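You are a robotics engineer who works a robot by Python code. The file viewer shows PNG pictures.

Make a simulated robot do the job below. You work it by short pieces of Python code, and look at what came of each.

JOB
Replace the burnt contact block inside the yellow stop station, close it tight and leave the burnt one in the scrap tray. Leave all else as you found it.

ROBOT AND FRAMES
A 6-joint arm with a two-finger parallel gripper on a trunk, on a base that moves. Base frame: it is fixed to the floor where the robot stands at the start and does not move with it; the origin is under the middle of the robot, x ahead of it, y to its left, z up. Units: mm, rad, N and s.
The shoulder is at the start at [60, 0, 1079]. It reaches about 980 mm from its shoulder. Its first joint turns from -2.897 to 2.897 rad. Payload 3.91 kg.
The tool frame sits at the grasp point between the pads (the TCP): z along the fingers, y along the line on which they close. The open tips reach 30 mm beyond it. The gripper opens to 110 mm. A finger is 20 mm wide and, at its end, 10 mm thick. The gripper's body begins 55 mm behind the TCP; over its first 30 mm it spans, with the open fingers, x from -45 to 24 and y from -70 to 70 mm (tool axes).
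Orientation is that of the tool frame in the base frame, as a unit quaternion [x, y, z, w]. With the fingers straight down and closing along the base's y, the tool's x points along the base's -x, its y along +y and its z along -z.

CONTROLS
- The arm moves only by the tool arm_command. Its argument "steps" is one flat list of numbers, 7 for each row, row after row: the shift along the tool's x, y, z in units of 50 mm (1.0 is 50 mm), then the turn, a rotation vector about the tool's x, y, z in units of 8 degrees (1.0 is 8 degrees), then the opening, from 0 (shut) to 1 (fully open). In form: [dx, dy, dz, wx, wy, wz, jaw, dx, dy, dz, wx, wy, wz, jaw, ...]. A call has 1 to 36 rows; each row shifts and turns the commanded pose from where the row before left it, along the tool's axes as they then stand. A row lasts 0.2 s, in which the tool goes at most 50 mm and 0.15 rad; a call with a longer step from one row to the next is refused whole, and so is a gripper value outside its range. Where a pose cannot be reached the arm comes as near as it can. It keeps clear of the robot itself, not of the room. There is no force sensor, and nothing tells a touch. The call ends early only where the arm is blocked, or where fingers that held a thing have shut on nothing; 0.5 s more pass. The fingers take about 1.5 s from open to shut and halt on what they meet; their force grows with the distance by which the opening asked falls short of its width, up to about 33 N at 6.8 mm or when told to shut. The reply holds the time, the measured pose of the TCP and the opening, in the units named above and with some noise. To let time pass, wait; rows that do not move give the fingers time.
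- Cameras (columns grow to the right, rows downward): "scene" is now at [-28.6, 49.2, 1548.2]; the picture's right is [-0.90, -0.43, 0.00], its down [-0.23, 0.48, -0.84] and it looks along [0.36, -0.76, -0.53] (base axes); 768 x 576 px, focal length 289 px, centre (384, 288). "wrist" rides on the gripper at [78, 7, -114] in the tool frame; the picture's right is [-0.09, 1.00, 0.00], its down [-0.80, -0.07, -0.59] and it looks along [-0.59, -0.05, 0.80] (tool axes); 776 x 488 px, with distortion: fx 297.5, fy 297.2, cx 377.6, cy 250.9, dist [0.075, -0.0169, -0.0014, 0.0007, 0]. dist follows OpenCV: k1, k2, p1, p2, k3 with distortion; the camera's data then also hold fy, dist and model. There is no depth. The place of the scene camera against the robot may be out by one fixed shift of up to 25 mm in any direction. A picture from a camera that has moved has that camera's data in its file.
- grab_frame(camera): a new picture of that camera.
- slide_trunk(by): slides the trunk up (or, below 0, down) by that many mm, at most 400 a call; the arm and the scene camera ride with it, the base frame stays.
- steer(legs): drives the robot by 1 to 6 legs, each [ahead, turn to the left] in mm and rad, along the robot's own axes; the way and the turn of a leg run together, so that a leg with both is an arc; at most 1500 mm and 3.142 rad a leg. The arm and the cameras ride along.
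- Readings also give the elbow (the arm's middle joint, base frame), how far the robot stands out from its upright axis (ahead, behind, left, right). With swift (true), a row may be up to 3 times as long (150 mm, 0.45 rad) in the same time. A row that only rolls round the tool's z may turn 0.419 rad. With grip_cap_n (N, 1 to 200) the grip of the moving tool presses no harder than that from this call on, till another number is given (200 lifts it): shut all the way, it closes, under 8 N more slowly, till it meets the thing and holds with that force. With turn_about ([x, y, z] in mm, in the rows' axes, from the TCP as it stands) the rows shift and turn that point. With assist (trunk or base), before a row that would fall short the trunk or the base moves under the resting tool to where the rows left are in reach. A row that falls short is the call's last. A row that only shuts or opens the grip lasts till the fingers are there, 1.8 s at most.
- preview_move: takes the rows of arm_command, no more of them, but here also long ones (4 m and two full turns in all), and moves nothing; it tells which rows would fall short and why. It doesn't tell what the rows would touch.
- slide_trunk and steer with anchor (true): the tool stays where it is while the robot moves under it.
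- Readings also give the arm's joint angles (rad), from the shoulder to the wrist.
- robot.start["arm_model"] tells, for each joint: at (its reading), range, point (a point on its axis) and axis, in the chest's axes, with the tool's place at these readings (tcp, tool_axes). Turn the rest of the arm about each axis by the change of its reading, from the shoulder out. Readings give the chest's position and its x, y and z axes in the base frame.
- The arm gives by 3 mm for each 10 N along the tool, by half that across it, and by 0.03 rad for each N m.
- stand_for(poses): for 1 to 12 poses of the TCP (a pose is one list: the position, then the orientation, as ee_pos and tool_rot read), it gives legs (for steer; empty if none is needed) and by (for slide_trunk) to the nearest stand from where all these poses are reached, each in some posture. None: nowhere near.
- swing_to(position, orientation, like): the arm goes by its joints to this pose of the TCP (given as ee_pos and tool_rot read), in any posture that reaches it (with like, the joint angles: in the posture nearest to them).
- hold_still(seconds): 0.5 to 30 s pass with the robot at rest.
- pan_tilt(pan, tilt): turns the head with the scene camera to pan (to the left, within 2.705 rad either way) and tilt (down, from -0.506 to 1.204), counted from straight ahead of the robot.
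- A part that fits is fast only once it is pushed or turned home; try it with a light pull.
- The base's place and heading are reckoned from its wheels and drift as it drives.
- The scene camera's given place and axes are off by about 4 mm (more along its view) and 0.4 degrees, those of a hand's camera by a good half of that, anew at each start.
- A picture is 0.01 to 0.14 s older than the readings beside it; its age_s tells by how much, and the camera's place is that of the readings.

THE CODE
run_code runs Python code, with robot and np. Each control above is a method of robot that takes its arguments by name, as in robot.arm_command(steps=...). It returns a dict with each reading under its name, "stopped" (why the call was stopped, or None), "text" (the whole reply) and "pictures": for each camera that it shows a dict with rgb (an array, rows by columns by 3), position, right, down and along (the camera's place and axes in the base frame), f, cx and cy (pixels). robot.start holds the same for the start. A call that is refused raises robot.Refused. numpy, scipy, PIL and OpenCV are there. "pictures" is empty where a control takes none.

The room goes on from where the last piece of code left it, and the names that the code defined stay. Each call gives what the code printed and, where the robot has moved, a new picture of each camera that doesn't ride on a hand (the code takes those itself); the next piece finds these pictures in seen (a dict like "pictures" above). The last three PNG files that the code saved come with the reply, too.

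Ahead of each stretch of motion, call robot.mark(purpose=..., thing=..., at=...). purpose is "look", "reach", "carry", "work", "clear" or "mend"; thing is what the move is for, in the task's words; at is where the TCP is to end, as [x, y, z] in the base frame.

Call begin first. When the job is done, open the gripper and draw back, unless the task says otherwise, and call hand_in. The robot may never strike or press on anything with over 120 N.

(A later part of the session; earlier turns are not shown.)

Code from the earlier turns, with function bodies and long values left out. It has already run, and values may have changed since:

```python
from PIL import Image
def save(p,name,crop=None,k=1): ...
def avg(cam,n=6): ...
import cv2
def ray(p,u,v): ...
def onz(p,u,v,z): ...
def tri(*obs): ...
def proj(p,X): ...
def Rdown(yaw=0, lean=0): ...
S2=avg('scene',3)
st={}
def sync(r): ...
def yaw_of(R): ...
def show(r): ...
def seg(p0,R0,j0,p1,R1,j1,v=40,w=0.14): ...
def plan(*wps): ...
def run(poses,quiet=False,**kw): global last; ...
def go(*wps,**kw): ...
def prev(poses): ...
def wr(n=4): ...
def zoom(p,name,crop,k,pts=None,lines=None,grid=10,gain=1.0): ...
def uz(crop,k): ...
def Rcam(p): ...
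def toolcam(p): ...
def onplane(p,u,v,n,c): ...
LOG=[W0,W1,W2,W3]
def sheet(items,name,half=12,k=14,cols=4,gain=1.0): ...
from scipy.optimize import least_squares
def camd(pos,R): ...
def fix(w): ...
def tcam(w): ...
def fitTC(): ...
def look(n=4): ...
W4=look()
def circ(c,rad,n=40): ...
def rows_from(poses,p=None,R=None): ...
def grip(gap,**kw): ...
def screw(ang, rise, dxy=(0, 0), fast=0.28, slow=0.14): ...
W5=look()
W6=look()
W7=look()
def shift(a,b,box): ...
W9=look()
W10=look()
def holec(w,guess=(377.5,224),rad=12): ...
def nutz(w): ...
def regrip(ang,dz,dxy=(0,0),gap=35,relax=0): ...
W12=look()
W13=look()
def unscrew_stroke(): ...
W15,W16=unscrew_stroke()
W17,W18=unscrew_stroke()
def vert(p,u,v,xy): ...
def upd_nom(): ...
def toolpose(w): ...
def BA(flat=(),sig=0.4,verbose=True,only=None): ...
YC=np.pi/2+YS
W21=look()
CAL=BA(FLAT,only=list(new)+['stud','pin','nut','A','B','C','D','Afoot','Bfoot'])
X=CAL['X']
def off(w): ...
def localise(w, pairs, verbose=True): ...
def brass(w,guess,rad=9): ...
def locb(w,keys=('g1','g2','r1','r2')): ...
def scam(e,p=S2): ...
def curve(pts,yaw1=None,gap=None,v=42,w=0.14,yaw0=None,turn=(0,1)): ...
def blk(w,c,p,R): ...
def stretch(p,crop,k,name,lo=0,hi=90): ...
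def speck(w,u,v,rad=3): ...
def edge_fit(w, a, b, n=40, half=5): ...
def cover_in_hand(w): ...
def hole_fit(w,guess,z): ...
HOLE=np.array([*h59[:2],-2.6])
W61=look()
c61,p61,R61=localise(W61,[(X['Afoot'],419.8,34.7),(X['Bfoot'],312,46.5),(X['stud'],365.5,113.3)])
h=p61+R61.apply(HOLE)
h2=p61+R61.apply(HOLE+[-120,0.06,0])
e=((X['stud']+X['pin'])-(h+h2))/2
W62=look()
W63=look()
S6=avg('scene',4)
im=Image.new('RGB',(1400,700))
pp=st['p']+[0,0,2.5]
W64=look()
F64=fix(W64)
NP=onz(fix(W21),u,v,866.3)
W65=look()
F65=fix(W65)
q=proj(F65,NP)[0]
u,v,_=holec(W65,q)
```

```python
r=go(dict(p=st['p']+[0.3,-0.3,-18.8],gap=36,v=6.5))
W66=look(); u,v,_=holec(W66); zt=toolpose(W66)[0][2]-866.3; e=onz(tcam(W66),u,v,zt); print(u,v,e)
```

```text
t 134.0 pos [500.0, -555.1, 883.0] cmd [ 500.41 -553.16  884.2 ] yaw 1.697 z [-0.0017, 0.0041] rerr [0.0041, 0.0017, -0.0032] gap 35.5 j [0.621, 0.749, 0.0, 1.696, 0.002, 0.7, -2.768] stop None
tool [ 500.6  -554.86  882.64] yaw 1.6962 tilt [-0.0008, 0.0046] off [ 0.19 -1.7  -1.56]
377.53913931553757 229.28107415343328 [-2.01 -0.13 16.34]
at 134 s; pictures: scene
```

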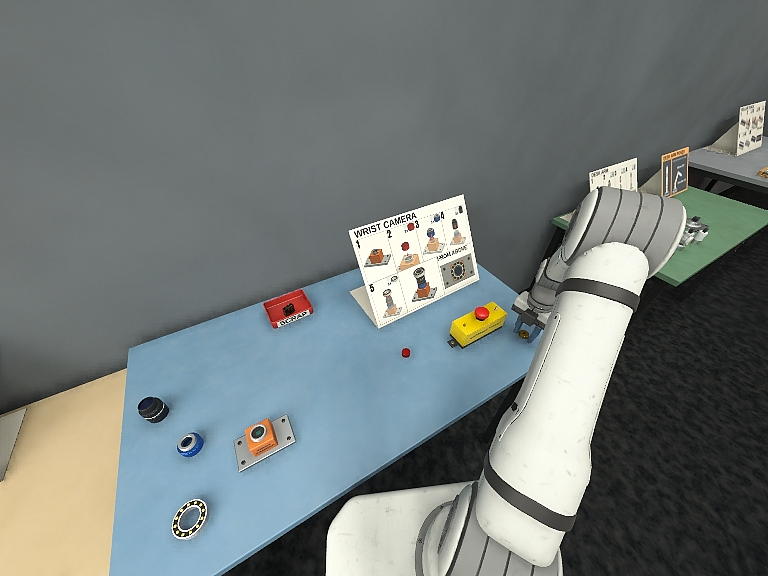

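```python
pp=st['p']+st['R'].apply([-1.5,0,0])
r=run([(pp,st['R'],32/110),(pp,st['R'],0)])
W67=look(); u,v,_=holec(W67); ZT=toolpose(W67)[0][2]-866.3; e=onz(tcam(W67),u,v,ZT); print(u,v,e)
robot.mark(purpose='carry', thing='thumb nut of the yellow stop station', at=[585,-510,951])
r=go(dict(p=st['p']+[0,0,30],v=15),quiet=True)
r=run(curve([[505,-550,960],[540,-533,982],[X['stud'][0]-1,X['stud'][1],975]],yaw1=1.9,v=28))
W68=look(); F68=fix(W68); u,v,_=holec(W68); NH=onz(tcam(W68),u,v,ZT); print(u,v,NH)
zoom(W68,'b.png',(300,125,460,260),7,pts=proj(F68,[X['stud'],X['A'],X['B'],[*X['stud'][:2],912.4]]),gain=1.3)
```

```text
t 134.7 pos [499.3, -552.3, 882.7] cmd [ 500.22 -551.67  884.2 ] yaw 1.697 z [-0.0017, 0.0041] rerr [0.0041, 0.0017, -0.0032] gap 23.9 j [0.62, 0.745, 0.0, 1.702, 0.002, 0.698, -2.766] stop None
tool [ 500.06 -552.57  881.93] yaw 1.6957 tilt [-0.0011, 0.0045] off [-0.16 -0.9  -2.27]
377.5142076502732 227.22043715846996 [-0.31  0.   15.63]
t 137.3 pos [585.7, -509.2, 974.9] cmd [ 583.74 -509.87  975.  ] yaw 1.897 z [0.004, 0.0021] rerr [0.0021, -0.004, -0.0026] gap 23.9 j [0.456, 0.62, 0.0, 1.632, 0.003, 0.89, -2.803] stop None
tool [ 584.89 -509.02  974.87] yaw 1.8954 tilt [0.0024, 0.0028] off [ 1.15  0.85 -0.13]
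378.0268666241226 226.5675813656669 [ 0.05  0.3  15.63]
at 137 s; pictures: scene, b.png
```

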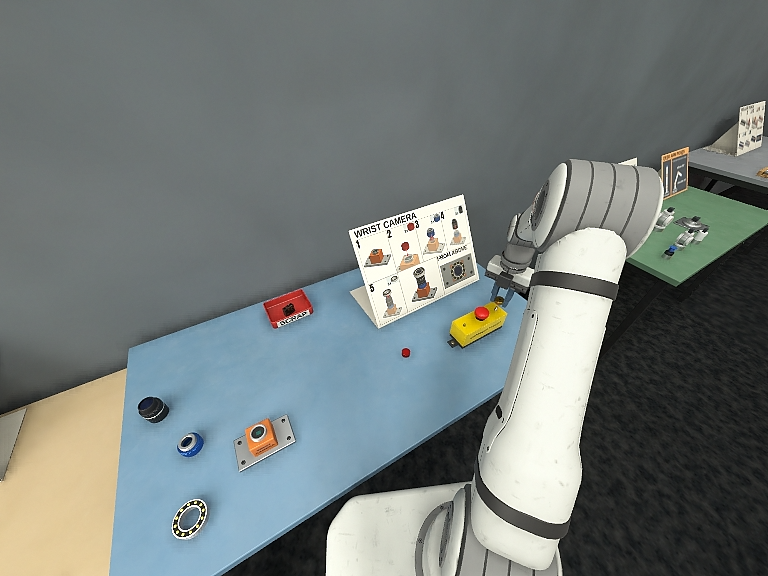

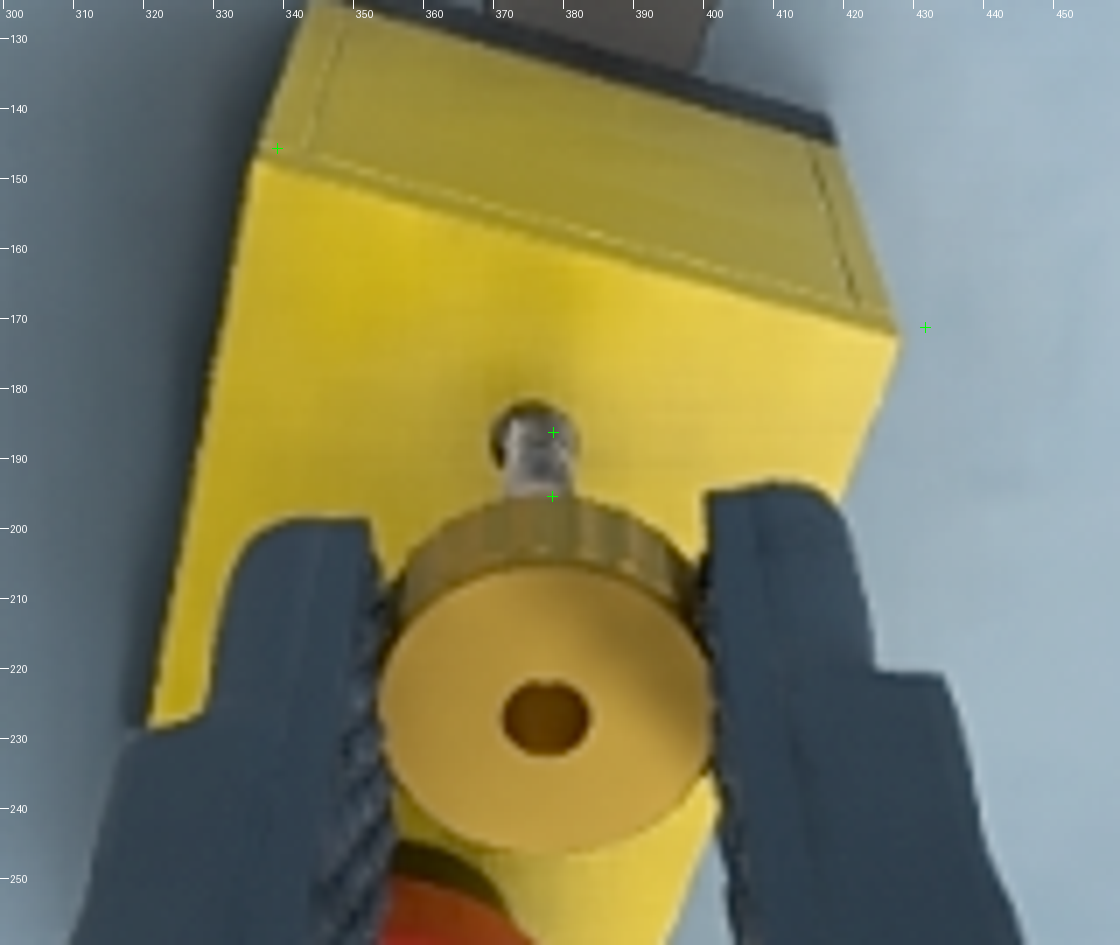

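```python
def track(ref,cref,w,cw,Xp,half=9):
    # locate 3D point Xp (lying in a horizontal patch) in view w by warping the reference view
    g=lambda p:np.log(cv2.cvtColor(p['rgb'],cv2.COLOR_RGB2GRAY).astype(np.float32)+10)
    Q=np.array([Xp+d for d in ([8,8,0],[-8,8,0],[-8,-8,0],[8,-8,0])])
    H=cv2.getPerspectiveTransform(proj(cref,Q).astype(np.float32),proj(cw,Q).astype(np.float32))
    A=cv2.warpPerspective(g(ref),H,(776,488),flags=cv2.INTER_CUBIC); q=proj(cw,Xp)[0]; u0,v0=np.round(q).astype(int)-half
    M=np.array([[1,0,u0],[0,1,v0]],np.float32)
    cc,M=cv2.findTransformECC(A[v0:v0+2*half+1,u0:u0+2*half+1].copy(),g(w),M,cv2.MOTION_TRANSLATION,(3,100,1e-6),None,3)
    return q+M[:,2]-[u0,v0],cc
def locf(w):
    f=fix(w); pairs=[]
    for k in ('tb1','tt2','Afoot','Bfoot'):
        try:
            q,cc=track(W7,CAL['cams']['7'],w,f,X[k])
            if cc>0.85: pairs.append((X[k],*q))
        except cv2.error: pass
    print(len(pairs),end=' '); return localise(w,pairs)
for w in (W6,W10,W13,W16): locf(w)
c68,p68,R68=locf(W68); print(proj(c68,[*X['stud'][:2],918]))
NH=np.array([-0.3,0,15.6]); SXY=np.array([584.78,-509.95])
def nutbot(p,R): return p+R.apply(NH+[0,0,17.2])
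d=np.array([*SXY,928.3])-nutbot(p68,R68); print(d)
r=go(dict(p=st['p']+d*[0.8,0.5,1],v=5))
W69=look(); c69,p69,R69=locf(W69); print(nutbot(p69,R69))
zoom(W69,'b.png',(300,95,460,260),6,pts=proj(c69,[X[k] for k in ('stud','tb1','tt2','Afoot','Bfoot')]),gain=1.3)
```

```text
4 loc [ 584.82 -510.52  948.19] yaw 1.8986 tilt [-0.0014, -0.0028] corr [-0.3   0.14  0.1 ] rms 0.03
4 loc [ 584.43 -510.15  951.91] yaw 1.9021 tilt [0.0017, 0.005] corr [-0.1   0.18  0.28] rms 0.14
4 loc [ 584.75 -509.95  948.77] yaw 1.8967 tilt [-0.0023, 0.0027] corr [-0.06 -0.25  0.14] rms 0.10
4 loc [ 584.71 -510.16  949.66] yaw 1.8975 tilt [0.0016, 0.0021] corr [-0.52 -0.54  0.22] rms 0.14
4 loc [ 583.7  -509.83  974.57] yaw 1.8953 tilt [0.0014, 0.0023] corr [-1.19 -0.81 -0.3 ] rms 0.25
[[376.23 191.18]]
[  1.13  -0.48 -13.47]
t 138.2 pos [585.5, -513.0, 959.0] cmd [ 584.64 -510.11  961.53] yaw 1.896 z [0.0028, 0.0005] rerr [0.0005, -0.0028, -0.0038] gap 23.9 j [0.457, 0.646, 0.0, 1.63, 0.003, 0.866, -2.805] stop None
tool [ 585.04 -512.89  959.12] yaw 1.8952 tilt [0.0021, 0.0014] off [ 0.4  -2.78 -2.42]
4 loc [ 584.44 -512.75  959.07] yaw 1.8951 tilt [0.0016, 0.0015] corr [-0.6   0.14 -0.04] rms 0.22
[ 584.4  -512.42  926.27]
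at 138 s; pictures: scene, b.png
```

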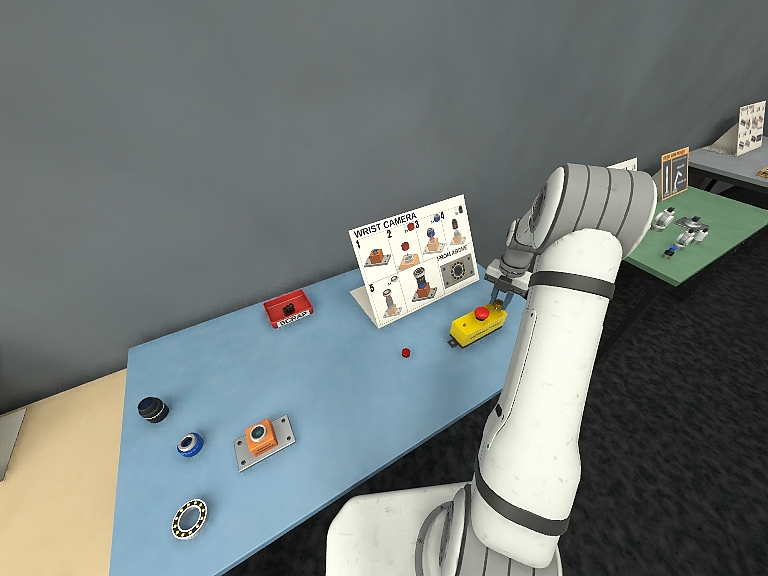

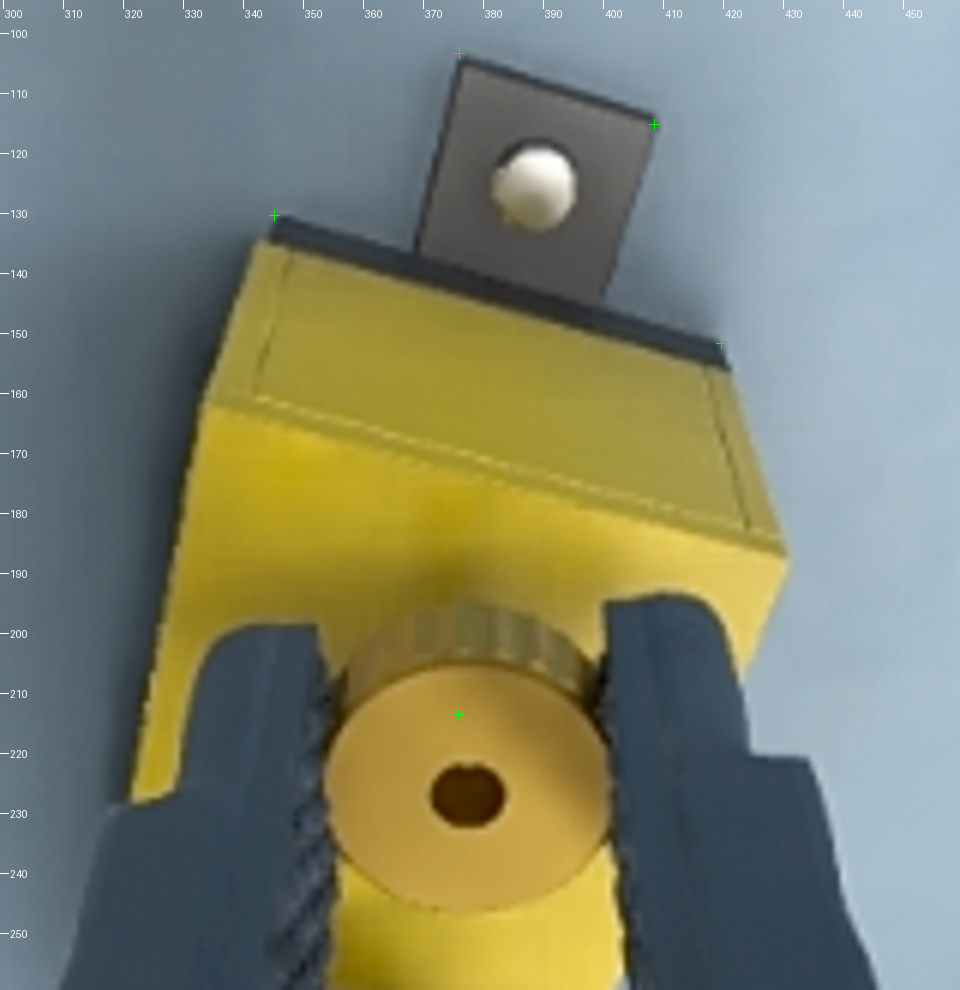

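```python
r=go(dict(p=st['p']+[0.3,1.7,0]))
W70=look(); c70,p70,R70=locf(W70); print(nutbot(p70,R70),SXY)
```

```text
t 139.0 pos [584.1, -509.4, 960.1] cmd [ 584.94 -508.41  961.53] yaw 1.896 z [0.0028, 0.0005] rerr [0.0005, -0.0028, -0.0038] gap 23.9 j [0.456, 0.641, 0.0, 1.639, 0.003, 0.86, -2.801] stop None
tool [ 583.78 -510.01  960.01] yaw 1.8955 tilt [0.0027, 0.0008] off [-1.16 -1.6  -1.52]
4 loc [ 583.84 -509.95  959.81] yaw 1.8954 tilt [0.0026, 0.0009] corr [ 0.06  0.06 -0.2 ] rms 0.23
[ 583.83 -509.64  927.01] [ 584.78 -509.95]
at 139 s; pictures: scene
```

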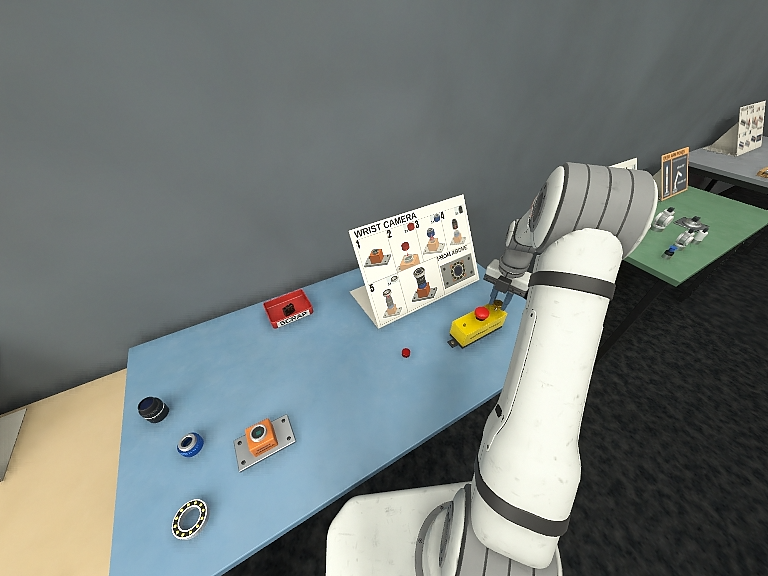

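```python
r=go(dict(p=st['p']+[0.6,0,-1.2]),dict(p=st['p']+[0.6,0,-6],v=1.6))
W71=look(); c71,p71,R71=locf(W71); print(nutbot(p71,R71),SXY,holec(W71), shift(W70,W71,(355,200,400,250)))
```

```text
t 140.1 pos [586.3, -510.4, 954.8] cmd [ 585.54 -508.41  955.53] yaw 1.896 z [0.0028, 0.0005] rerr [0.0005, -0.0028, -0.0038] gap 23.9 j [0.454, 0.651, 0.0, 1.637, 0.003, 0.852, -2.801] stop None
tool [ 585.62 -510.63  954.29] yaw 1.8952 tilt [0.0023, 0.0011] off [ 0.07 -2.21 -1.24]
4 loc [ 585.4  -510.79  954.1 ] yaw 1.8951 tilt [0.0021, 0.001] corr [-0.22 -0.16 -0.19] rms 0.29
[ 585.37 -510.47  921.3 ] [ 584.78 -509.95] (np.float64(377.5075098139614), np.float64(227.22341696535244), np.float64(101.45454545454545)) (array([-0.05, -0.04]), 0.973)
at 140 s; pictures: scene
```

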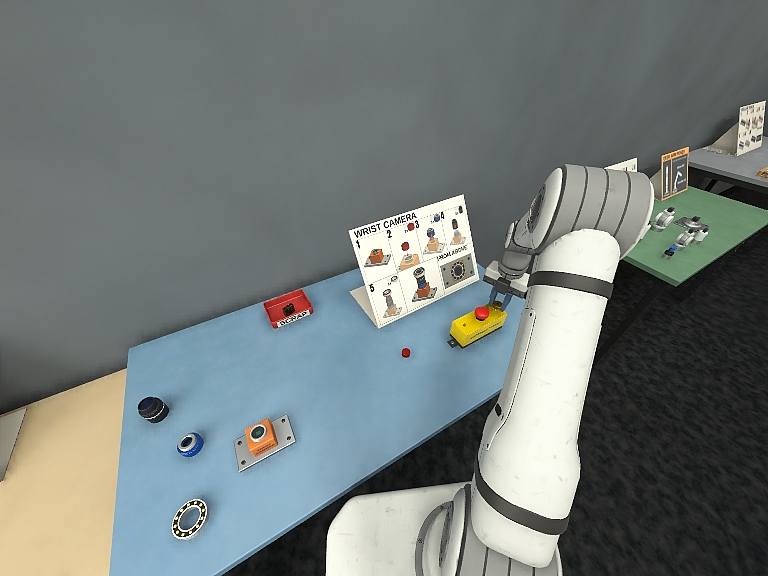

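```python
robot.mark(purpose='work', thing='thumb nut of the yellow stop station', at=[585,-510,949])
r=go(dict(p=st['p']+[-0.6,0.1,-6.8],v=1.7))
W72=look(); c72,p72,R72=locf(W72); print(nutbot(p72,R72),SXY,holec(W72), shift(W70,W72,(355,200,400,250)))
zoom(W72,'b.png',(300,135,460,270),6,gain=1.3)
```

```text
t 141.2 pos [585.9, -510.0, 950.4] cmd [ 584.94 -508.31  948.73] yaw 1.895 z [0.0044, -0.0007] rerr [-0.0007, -0.0044, -0.0054] gap 23.3 j [0.456, 0.654, 0.0, 1.642, 0.003, 0.841, -2.801] stop None
tool [ 585.87 -510.62  950.03] yaw 1.8943 tilt [0.0041, 0.0006] off [ 0.93 -2.31  1.29]
4 loc [ 584.49 -510.14  950.07] yaw 1.8941 tilt [0.0031, 0.0008] corr [-1.38  0.49  0.05] rms 0.25
[ 584.5  -509.82  917.27] [ 584.78 -509.95] (np.float64(377.3423167385339), np.float64(225.36309290474327), np.float64(103.07070707070707)) (array([-0.18, -1.79]), 0.941)
at 141 s; pictures: scene, b.png
```

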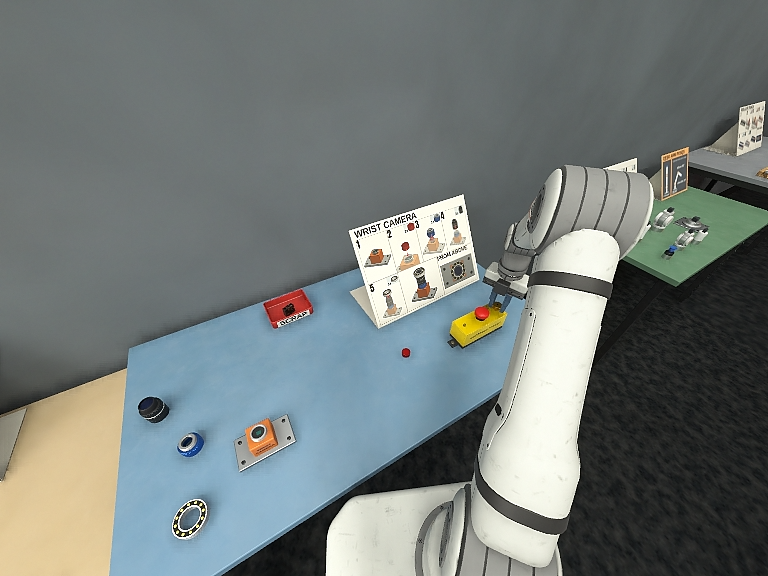

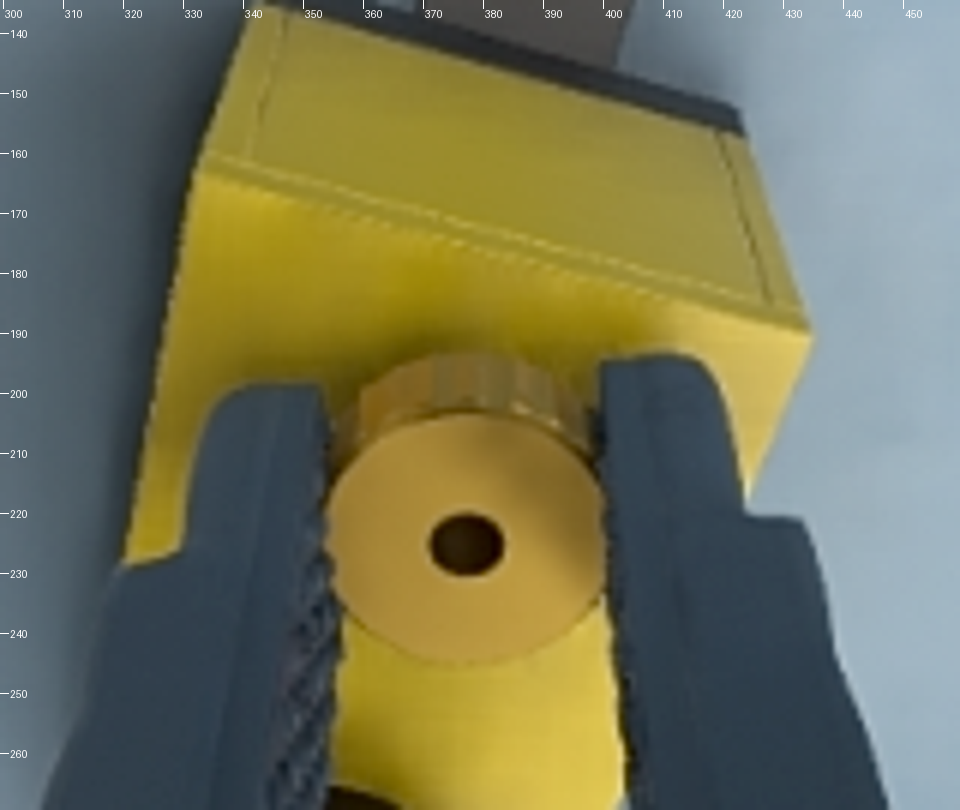

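```python
def nuttop(w):
    c,p,R=locf(w)
    # centre of the top face from its hole's lower (far) half and sides
    from scipy.ndimage import map_coordinates
    u,v,_=holec(w); a=w['rgb'].astype(float); Y=a[...,0]-a[...,2]; pts=[]; rr=np.linspace(9.5,2,76)
    for t in np.linspace(0,2*np.pi,40,endpoint=False):
        q=np.c_[u+rr*np.cos(t),v+0.86*rr*np.sin(t)]; val=map_coordinates(Y,[q[:,1],q[:,0]],order=1); i=np.where(val<0.6*val[:6].mean())[0]
        if len(i): pts.append(q[i[0]])
    pts=np.array(pts); so=least_squares(lambda x:np.hypot(pts[:,0]-x[0],(pts[:,1]-x[1])/0.86)-x[2],[u,v,6],loss='soft_l1',f_scale=0.3)
    top=vert(c,*so.x[:2],SXY); print('   nut top',top,'px',so.x); return top[2]
for w in (W4,W5,W6,W9,W10,W12,W13,W15,W16,W17,W72): nuttop(w)
robot.mark(purpose='work', thing='thumb nut of the yellow stop station', at=[585,-510,949])
r=run(screw(-5.6,-0.3))
W73=look(); nuttop(W73)
zoom(W73,'b.png',(300,135,460,270),6,gain=1.3)
```

```text
3 loc [ 585.83 -510.26  948.17] yaw 2.5811 tilt [-0.0043, 0.0022] corr [-0.1   0.12  1.19] rms 0.87
   nut top [ 584.98 -509.69  930.86] px [377.56 226.53   5.83]
3 loc [ 585.32 -509.99  947.42] yaw 2.5822 tilt [-0.0043, 0.0023] corr [-0.1   0.26  0.72] rms 0.66
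   nut top [ 584.99 -509.68  930.14] px [377.34 225.61   5.94]
4 loc [ 584.82 -510.52  948.19] yaw 1.8986 tilt [-0.0014, -0.0028] corr [-0.3   0.14  0.1 ] rms 0.03
   nut top [ 584.65 -509.98  930.98] px [377.46 226.08   6.23]
3 loc [ 585.55 -510.3   951.86] yaw 2.5785 tilt [-0.0018, 0.0023] corr [0.   0.74 0.76] rms 0.66
   nut top [ 584.93 -509.75  930.99] px [377.38 222.68   5.81]
4 loc [ 584.43 -510.15  951.91] yaw 1.9021 tilt [0.0017, 0.005] corr [-0.1   0.18  0.28] rms 0.14
   nut top [ 584.52 -510.01  931.51] px [377.36 221.93   6.17]
3 loc [ 584.74 -509.56  948.98] yaw 2.5832 tilt [-0.0032, 0.002] corr [-0.27 -0.42  0.76] rms 0.65
   nut top [ 585.05 -509.6   931.89] px [377.15 224.65   5.96]
4 loc [ 584.75 -509.95  948.77] yaw 1.8967 tilt [-0.0023, 0.0027] corr [-0.06 -0.25  0.14] rms 0.10
   nut top [ 584.78 -509.95  932.22] px [377.36 225.65   6.25]
3 loc [ 584.87 -510.2   949.07] yaw 2.5799 tilt [-0.0011, 0.007] corr [0.06 0.57 0.8 ] rms 0.75
   nut top [ 584.8  -509.92  932.21] px [377.27 225.67   5.93]
4 loc [ 584.71 -510.16  949.66] yaw 1.8975 tilt [0.0016, 0.0021] corr [-0.52 -0.54  0.22] rms 0.14
   nut top [ 584.75 -509.96  933.15] px [377.36 226.07   6.27]
3 loc [ 583.79 -509.1   950.45] yaw 2.5803 tilt [-0.0009, 0.0035] corr [-0.39  0.56  0.93] rms 0.72
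   nut top [ 585.   -509.67  933.34] px [377.   222.94   6.01]
4 loc [ 584.49 -510.14  950.07] yaw 1.8941 tilt [0.0031, 0.0008] corr [-1.38  0.49  0.05] rms 0.25
   nut top [ 584.56 -510.    932.95] px [377.37 225.36   6.2 ]
t 146.0 pos [584.9, -510.7, 949.9] cmd [ 584.94 -508.31  948.43] yaw 2.584 z [-0.0014, 0.0025] rerr [0.0025, 0.0014, 0.001] gap 23.3 j [0.454, 0.658, 0.0, 1.641, 0.002, 0.845, 2.796] stop None
tool [ 585.35 -510.98  949.84] yaw 2.5843 tilt [-0.0011, 0.0028] off [ 0.41 -2.67  1.41]
4 loc [ 586.19 -510.05  951.72] yaw 2.5835 tilt [-0.0009, 0.0029] corr [0.84 0.93 1.89] rms 1.12
   nut top [ 585.32 -509.25  932.86] px [377.31 225.27   5.91]
at 146 s; pictures: scene, b.png
```

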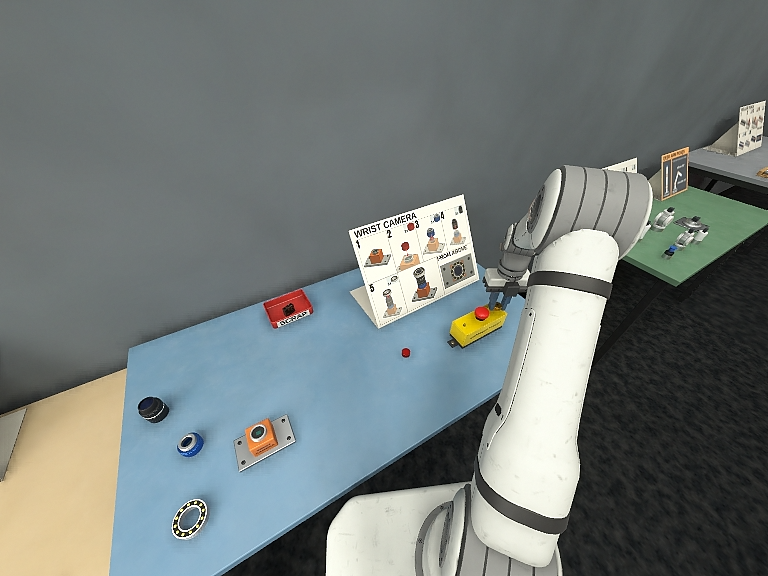

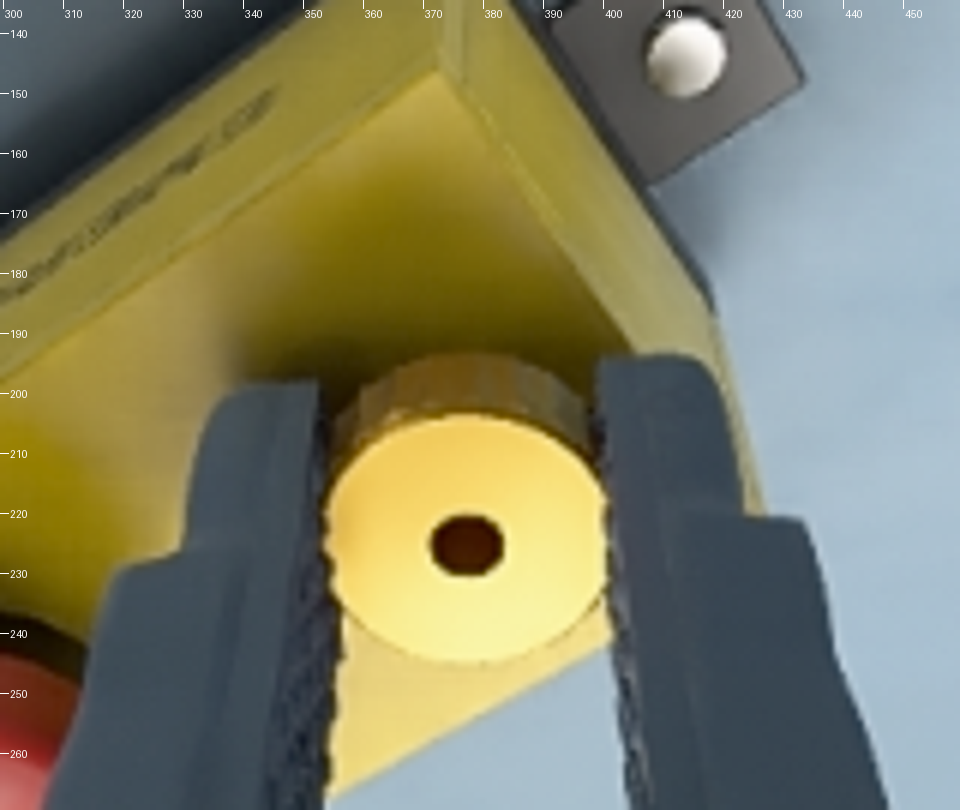

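```python
BOLT=onz(CAL['cams']['7'],389.7,127.5,855)
C5=fix(W5)
def locf(w,verbose=False):
    f=fix(w); y=yaw_of(toolpose(w)[1]); ref,cr=(W5,C5) if abs(y-2.58)<0.3 else (W7,CAL['cams']['7']); pairs=[]
    for Q in (X['tb1'],X['tt2'],BOLT):
        try:
            q,cc=track(ref,cr,w,f,Q)
            if cc>0.8: pairs.append((Q,*q))
        except cv2.error: pass
    return localise(w,pairs,verbose)
for w in (W4,W5,W9,W12,W15,W17,W73): nuttop(w)
print()
for w in (W6,W10,W13,W16,W72): nuttop(w)
P0=st['p'].copy()
r=go(dict(p=P0+[0,0,4.5],v=2.3))
W74=look(); nuttop(W74)
print('tab',shift(W73,W74,(395,115,440,160)),'nut',shift(W73,W74,(360,200,395,248)))
```

```text
nut top [ 584.94 -509.75  929.15] px [377.56 226.53   5.83]
   nut top [ 584.91 -509.78  928.99] px [377.34 225.61   5.94]
   nut top [ 584.84 -509.87  929.75] px [377.38 222.68   5.81]
   nut top [ 584.94 -509.73  930.69] px [377.15 224.65   5.96]
   nut top [ 584.71 -510.04  931.03] px [377.27 225.67   5.93]
   nut top [ 584.91 -509.78  932.05] px [377.   222.94   6.01]
   nut top [ 584.8  -509.93  931.83] px [377.31 225.27   5.91]

   nut top [ 584.64 -509.98  930.94] px [377.46 226.08   6.23]
   nut top [ 584.42 -510.04  931.27] px [377.36 221.93   6.17]
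   nut top [ 584.71 -509.97  932.04] px [377.36 225.65   6.25]
   nut top [ 584.7  -509.97  932.96] px [377.36 226.07   6.27]
   nut top [ 584.67 -509.98  933.05] px [377.37 225.36   6.2 ]
t 146.7 pos [584.9, -510.7, 950.0] cmd [ 584.94 -508.31  952.93] yaw 2.582 z [-0.0014, 0.0025] rerr [0.0025, 0.0014, -0.0009] gap 23.3 j [0.454, 0.654, 0.0, 1.642, 0.002, 0.845, 2.798] stop None
tool [ 585.37 -511.    949.91] yaw 2.5826 tilt [-0.0012, 0.0031] off [ 0.43 -2.69 -3.02]
   nut top [ 584.77 -509.96  931.99] px [377.25 225.3    5.91]
tab (array([-0.13, -0.13]), 0.995) nut (array([-0.  ,  0.02]), 1.0)
at 147 s; pictures: scene
```

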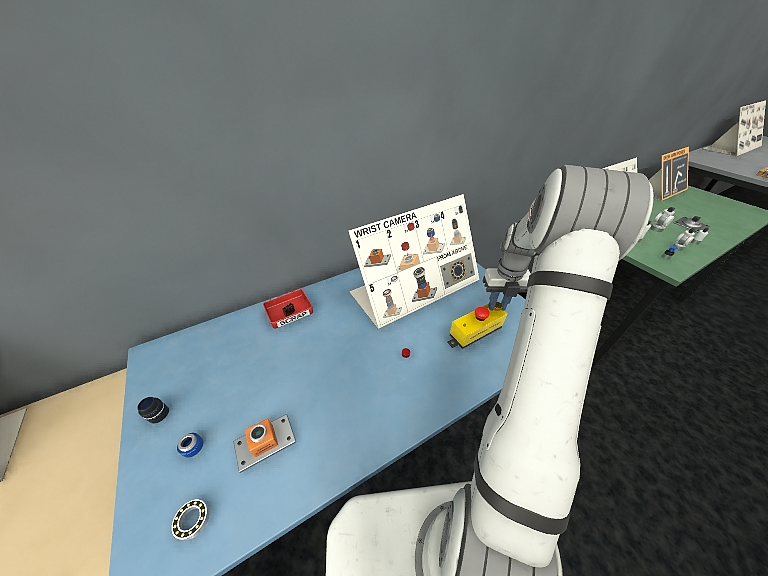

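```python
def screw_stroke(ang=5.6,relax=0,dz=0):
    robot.mark(purpose='work', thing='thumb nut of the yellow stop station', at=[585,-510,float(round(st['p'][2]+relax+dz-1))])
    r=regrip(5.6,dz,relax=relax)
    if r['stopped']: return
    r=grip(0); wa=look(3); nuttop(wa)
    r=run(screw(-ang,-0.8*ang/5.6)); wb=look(); nuttop(wb)
    return wa,wb
W75,W76=screw_stroke(relax=-2.7,dz=-0.7)
W77,W78=screw_stroke()
zoom(W78,'b.png',(300,135,460,270),6,gain=1.3)
```

```text
t 151.5 pos [585.0, -509.4, 947.1] cmd [ 584.94 -508.31  949.53] yaw 1.897 z [-0.0028, -0.0005] rerr [-0.0005, 0.0028, -0.0026] gap 35.2 j [0.452, 0.66, 0.0, 1.642, -0.002, 0.84, -2.798] stop None
t 152.2 pos [584.5, -509.8, 947.5] cmd [ 584.94 -508.31  949.53] yaw 1.897 z [-0.0028, -0.0005] rerr [-0.0005, 0.0028, -0.0026] gap 23.7 j [0.452, 0.66, 0.0, 1.646, -0.003, 0.838, -2.798] stop None
tool [ 584.49 -509.36  947.24] yaw 1.8980 tilt [-0.0022, 0.0003] off [-0.45 -1.05 -2.29]
   nut top [ 584.52 -510.01  932.56] px [377.28 226.64   6.36]
t 157.0 pos [583.5, -509.3, 946.6] cmd [ 584.94 -508.31  948.73] yaw 2.576 z [-0.005, -0.0027] rerr [-0.0027, 0.0049, -0.0073] gap 23.2 j [0.452, 0.66, 0.0, 1.648, -0.007, 0.834, 2.808] stop None
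tool [ 583.92 -509.34  946.26] yaw 2.5765 tilt [-0.0047, -0.0028] off [-1.03 -1.02 -2.47]
   nut top [ 584.85 -509.86  930.7 ] px [377.2  226.51   6.12]
t 161.6 pos [584.7, -510.0, 947.7] cmd [ 584.94 -508.31  948.73] yaw 1.896 z [0.0016, -0.0012] rerr [-0.0012, -0.0016, -0.0038] gap 35.1 j [0.454, 0.66, 0.0, 1.646, 0.002, 0.836, -2.801] stop None
t 162.1 pos [584.6, -510.0, 948.2] cmd [ 584.94 -508.31  948.73] yaw 1.897 z [0.0, -0.0] rerr [-0.0, -0.0, -0.0026] gap 23.9 j [0.454, 0.658, 0.0, 1.646, 0.0, 0.838, -2.801] stop None
tool [ 584.7  -509.49  948.48] yaw 1.8983 tilt [-0.0001, 0.0012] off [-0.24 -1.17 -0.25]
   nut top [ 584.65 -509.98  932.26] px [377.34 226.05   6.26]
t 166.9 pos [584.5, -510.2, 947.2] cmd [ 584.94 -508.31  947.93] yaw 2.576 z [-0.003, -0.0033] rerr [-0.0033, 0.003, -0.0073] gap 23.2 j [0.452, 0.661, 0.0, 1.644, -0.005, 0.836, 2.808] stop None
tool [ 585.59 -510.25  946.84] yaw 2.5766 tilt [-0.0026, -0.0022] off [ 0.64 -1.93 -1.1 ]
   nut top [ 584.93 -509.76  930.15] px [377.26 226.13   5.92]
at 167 s; pictures: scene, b.png
```

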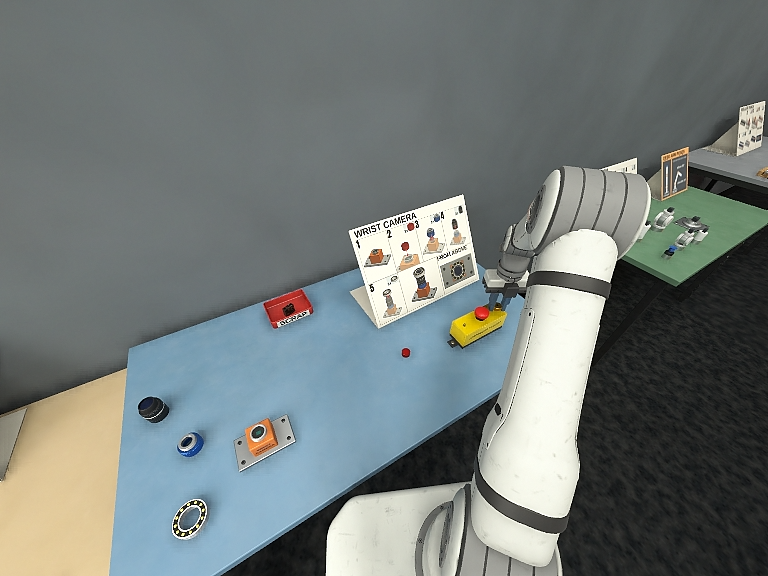

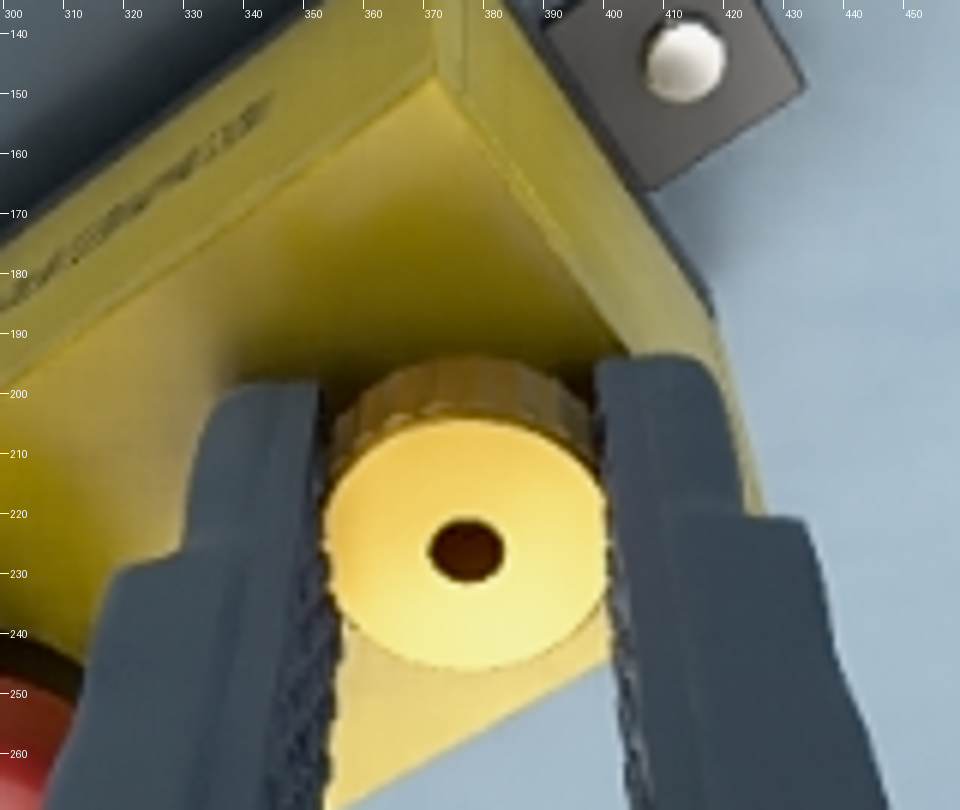

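```python
W79,W80=screw_stroke()
def side(ws,crop,k,name,gain=1.0):
    ims=[Image.fromarray((255*(w['rgb']/255.)**(1/gain)).astype(np.uint8)).crop(crop) for w in ws]; w_,h_=ims[0].width*k,ims[0].height*k
    S=Image.new('RGB',(w_*len(ims),h_))
    for i,im in enumerate(ims): S.paste(im.resize((w_,h_),Image.BICUBIC),(i*w_,0))
    S.save(name)
side([W9,W80,W5],(362,210,393,240),14,'a.png')
```

```text
t 171.3 pos [585.0, -509.6, 947.6] cmd [ 584.94 -508.31  947.93] yaw 1.896 z [0.0012, 0.0016] rerr [0.0016, -0.0012, -0.0038] gap 35.3 j [0.454, 0.66, 0.0, 1.648, 0.0, 0.836, -2.801] stop None
t 172.0 pos [585.2, -509.8, 947.3] cmd [ 584.94 -508.31  947.93] yaw 1.896 z [0.0012, 0.0016] rerr [0.0016, -0.0012, -0.0038] gap 23.7 j [0.454, 0.66, 0.0, 1.646, 0.0, 0.836, -2.8] stop None
tool [ 585.09 -509.75  946.62] yaw 1.8966 tilt [0.0009, 0.0013] off [ 0.15 -1.43 -1.31]
   nut top [ 584.53 -510.01  930.82] px [377.32 225.56   6.28]
t 176.8 pos [583.9, -509.3, 946.0] cmd [ 584.94 -508.31  947.13] yaw 2.576 z [-0.0044, -0.0008] rerr [-0.0008, 0.0044, -0.0073] gap 23.4 j [0.454, 0.661, 0.0, 1.644, -0.002, 0.836, 2.806] stop None
tool [ 584.46 -509.56  945.68] yaw 2.5755 tilt [-0.0036, -0.0003] off [-0.48 -1.24 -1.45]
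   nut top [ 584.95 -509.72  928.8 ] px [377.25 226.08   5.87]
at 177 s; pictures: scene, a.png
```

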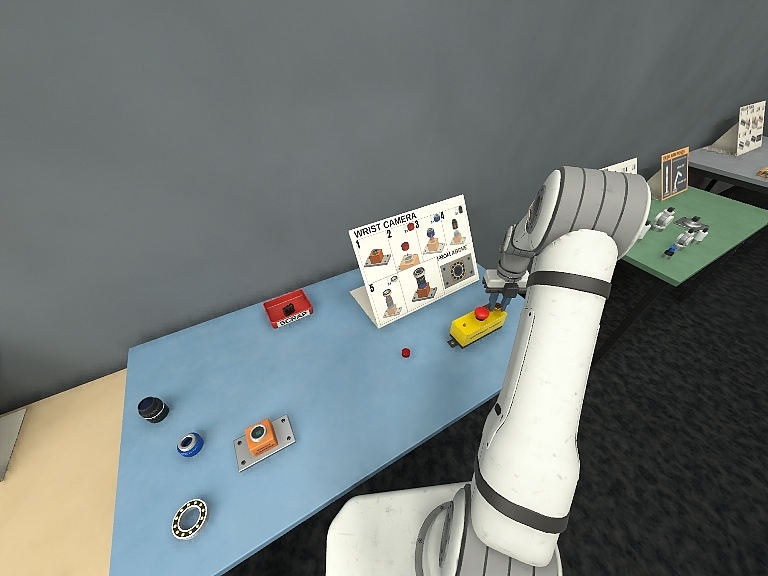

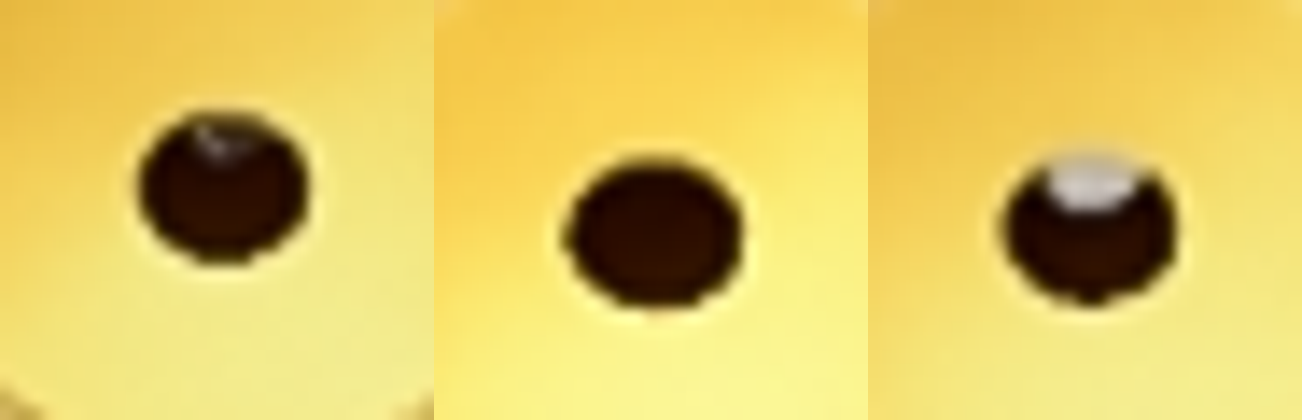

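```python
W81,W82=screw_stroke(ang=2.8)
side([W81,W82],(345,188,410,250),10,'a.png',gain=1.3)
```

```text
t 181.1 pos [586.3, -510.2, 945.2] cmd [ 584.94 -508.31  947.13] yaw 1.896 z [-0.0044, 0.0007] rerr [0.0007, 0.0044, -0.0038] gap 35.3 j [0.452, 0.665, 0.0, 1.639, -0.005, 0.84, -2.794] stop None
t 181.8 pos [585.7, -509.9, 946.6] cmd [ 584.94 -508.31  947.13] yaw 1.896 z [-0.0056, -0.0009] rerr [-0.0009, 0.0056, -0.0038] gap 24.1 j [0.452, 0.663, 0.0, 1.642, -0.005, 0.84, -2.796] stop None
tool [ 585.2  -509.69  946.64] yaw 1.8966 tilt [-0.005, 0.001] off [ 0.25 -1.37 -0.49]
   nut top [ 584.68 -509.97  930.22] px [377.45 226.31   6.28]
t 184.6 pos [585.6, -510.0, 946.2] cmd [ 584.94 -508.31  946.73] yaw -0.909 z [-0.0009, 0.0027] rerr [0.0027, 0.0009, -0.0085] gap 23.4 j [0.456, 0.663, 0.0, 1.644, 0.003, 0.836, 0.0] stop None
tool [ 585.12 -510.25  945.58] yaw -0.9078 tilt [0.0001, 0.0026] off [ 0.18 -1.94 -1.15]
Traceback (most recent call last):
  File "code73", line 11, in locf
    return localise(w,pairs,verbose)
  File "code37", line 11, in localise
    so=least_squares(res,np.zeros(6),x_scale=[1,1,1,.002,.002,.002]); c,p,R=cam(so.x)
  File "code37", line 10, in res
    c=cam(e)[0]; return np.concatenate([(proj(c,[q[0] for q in pairs])-[q[1:] for q in pairs]).ravel()/0.35,e[:3]/0.6,e[3:]/0.0015])
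                                         ~~~~^^^^^^^^^^^^^^^^^^^^^^^^^
  File "code3", line 28, in proj
    X=np.atleast_2d(np.array(X,float))-p['position']
      ~~~~~~~~~~~~~~~~~~~~~~~~~~~~~~~~^~~~~~~~~~~~~~
ValueError: operands could not be broadcast together with shapes (1,0) (3,)
at 185 s; pictures: scene
```

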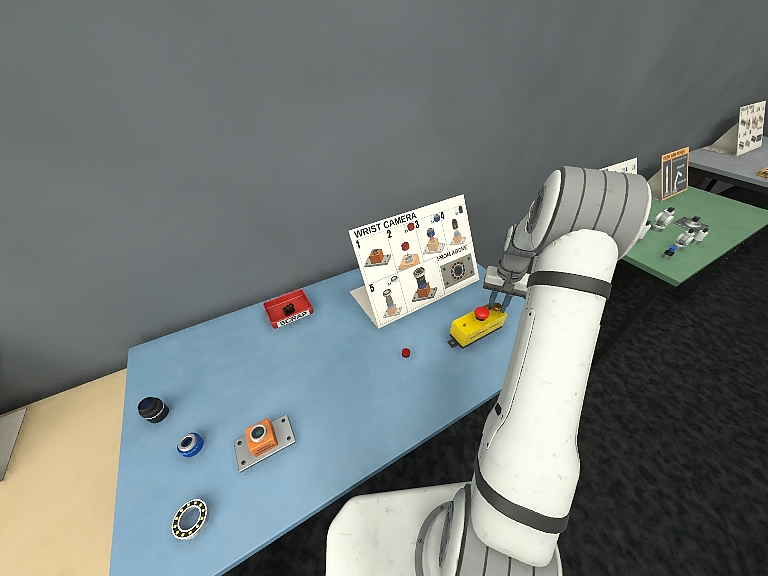

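```python
W81,W82=LOG[-2],LOG[-1]
side([W81,W82],(345,188,410,250),10,'a.png',gain=1.3)
side([W79,W80],(345,188,410,250),10,'b.png',gain=1.3)
```

```text
at 185 s; pictures: a.png, b.png
```

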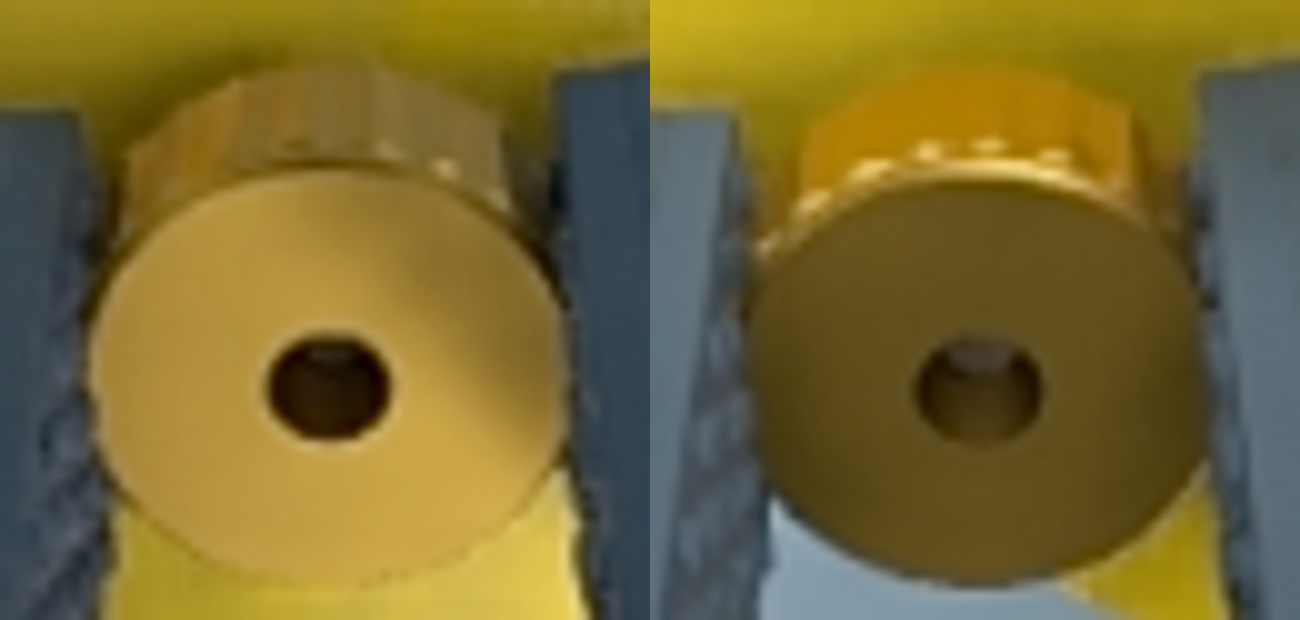

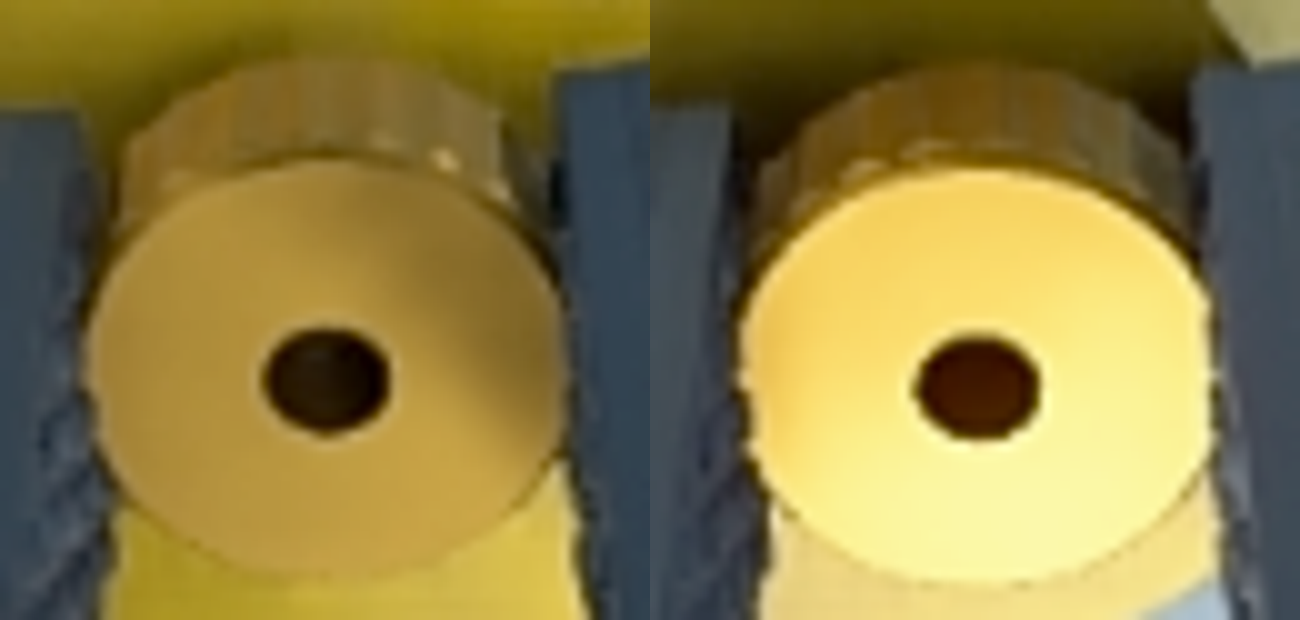

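```python
r=run(screw(-1.4,-0.15,fast=0.14)); W83=look()
side([W82,W83],(345,188,410,250),10,'a.png',gain=1.3)
```

```text
t 187.0 pos [584.3, -510.4, 945.1] cmd [ 584.94 -508.31  946.58] yaw -2.298 z [0.0, 0.0] rerr [0.0, 0.0, 0.0016] gap 25.1 j [0.454, 0.663, 0.0, 1.644, 0.0, 0.834, 1.395] stop None
tool [ 584.28 -510.31  945.29] yaw -2.2979 tilt [-0.0, -0.0001] off [-0.66 -2.   -1.29]
at 187 s; pictures: scene, a.png
```

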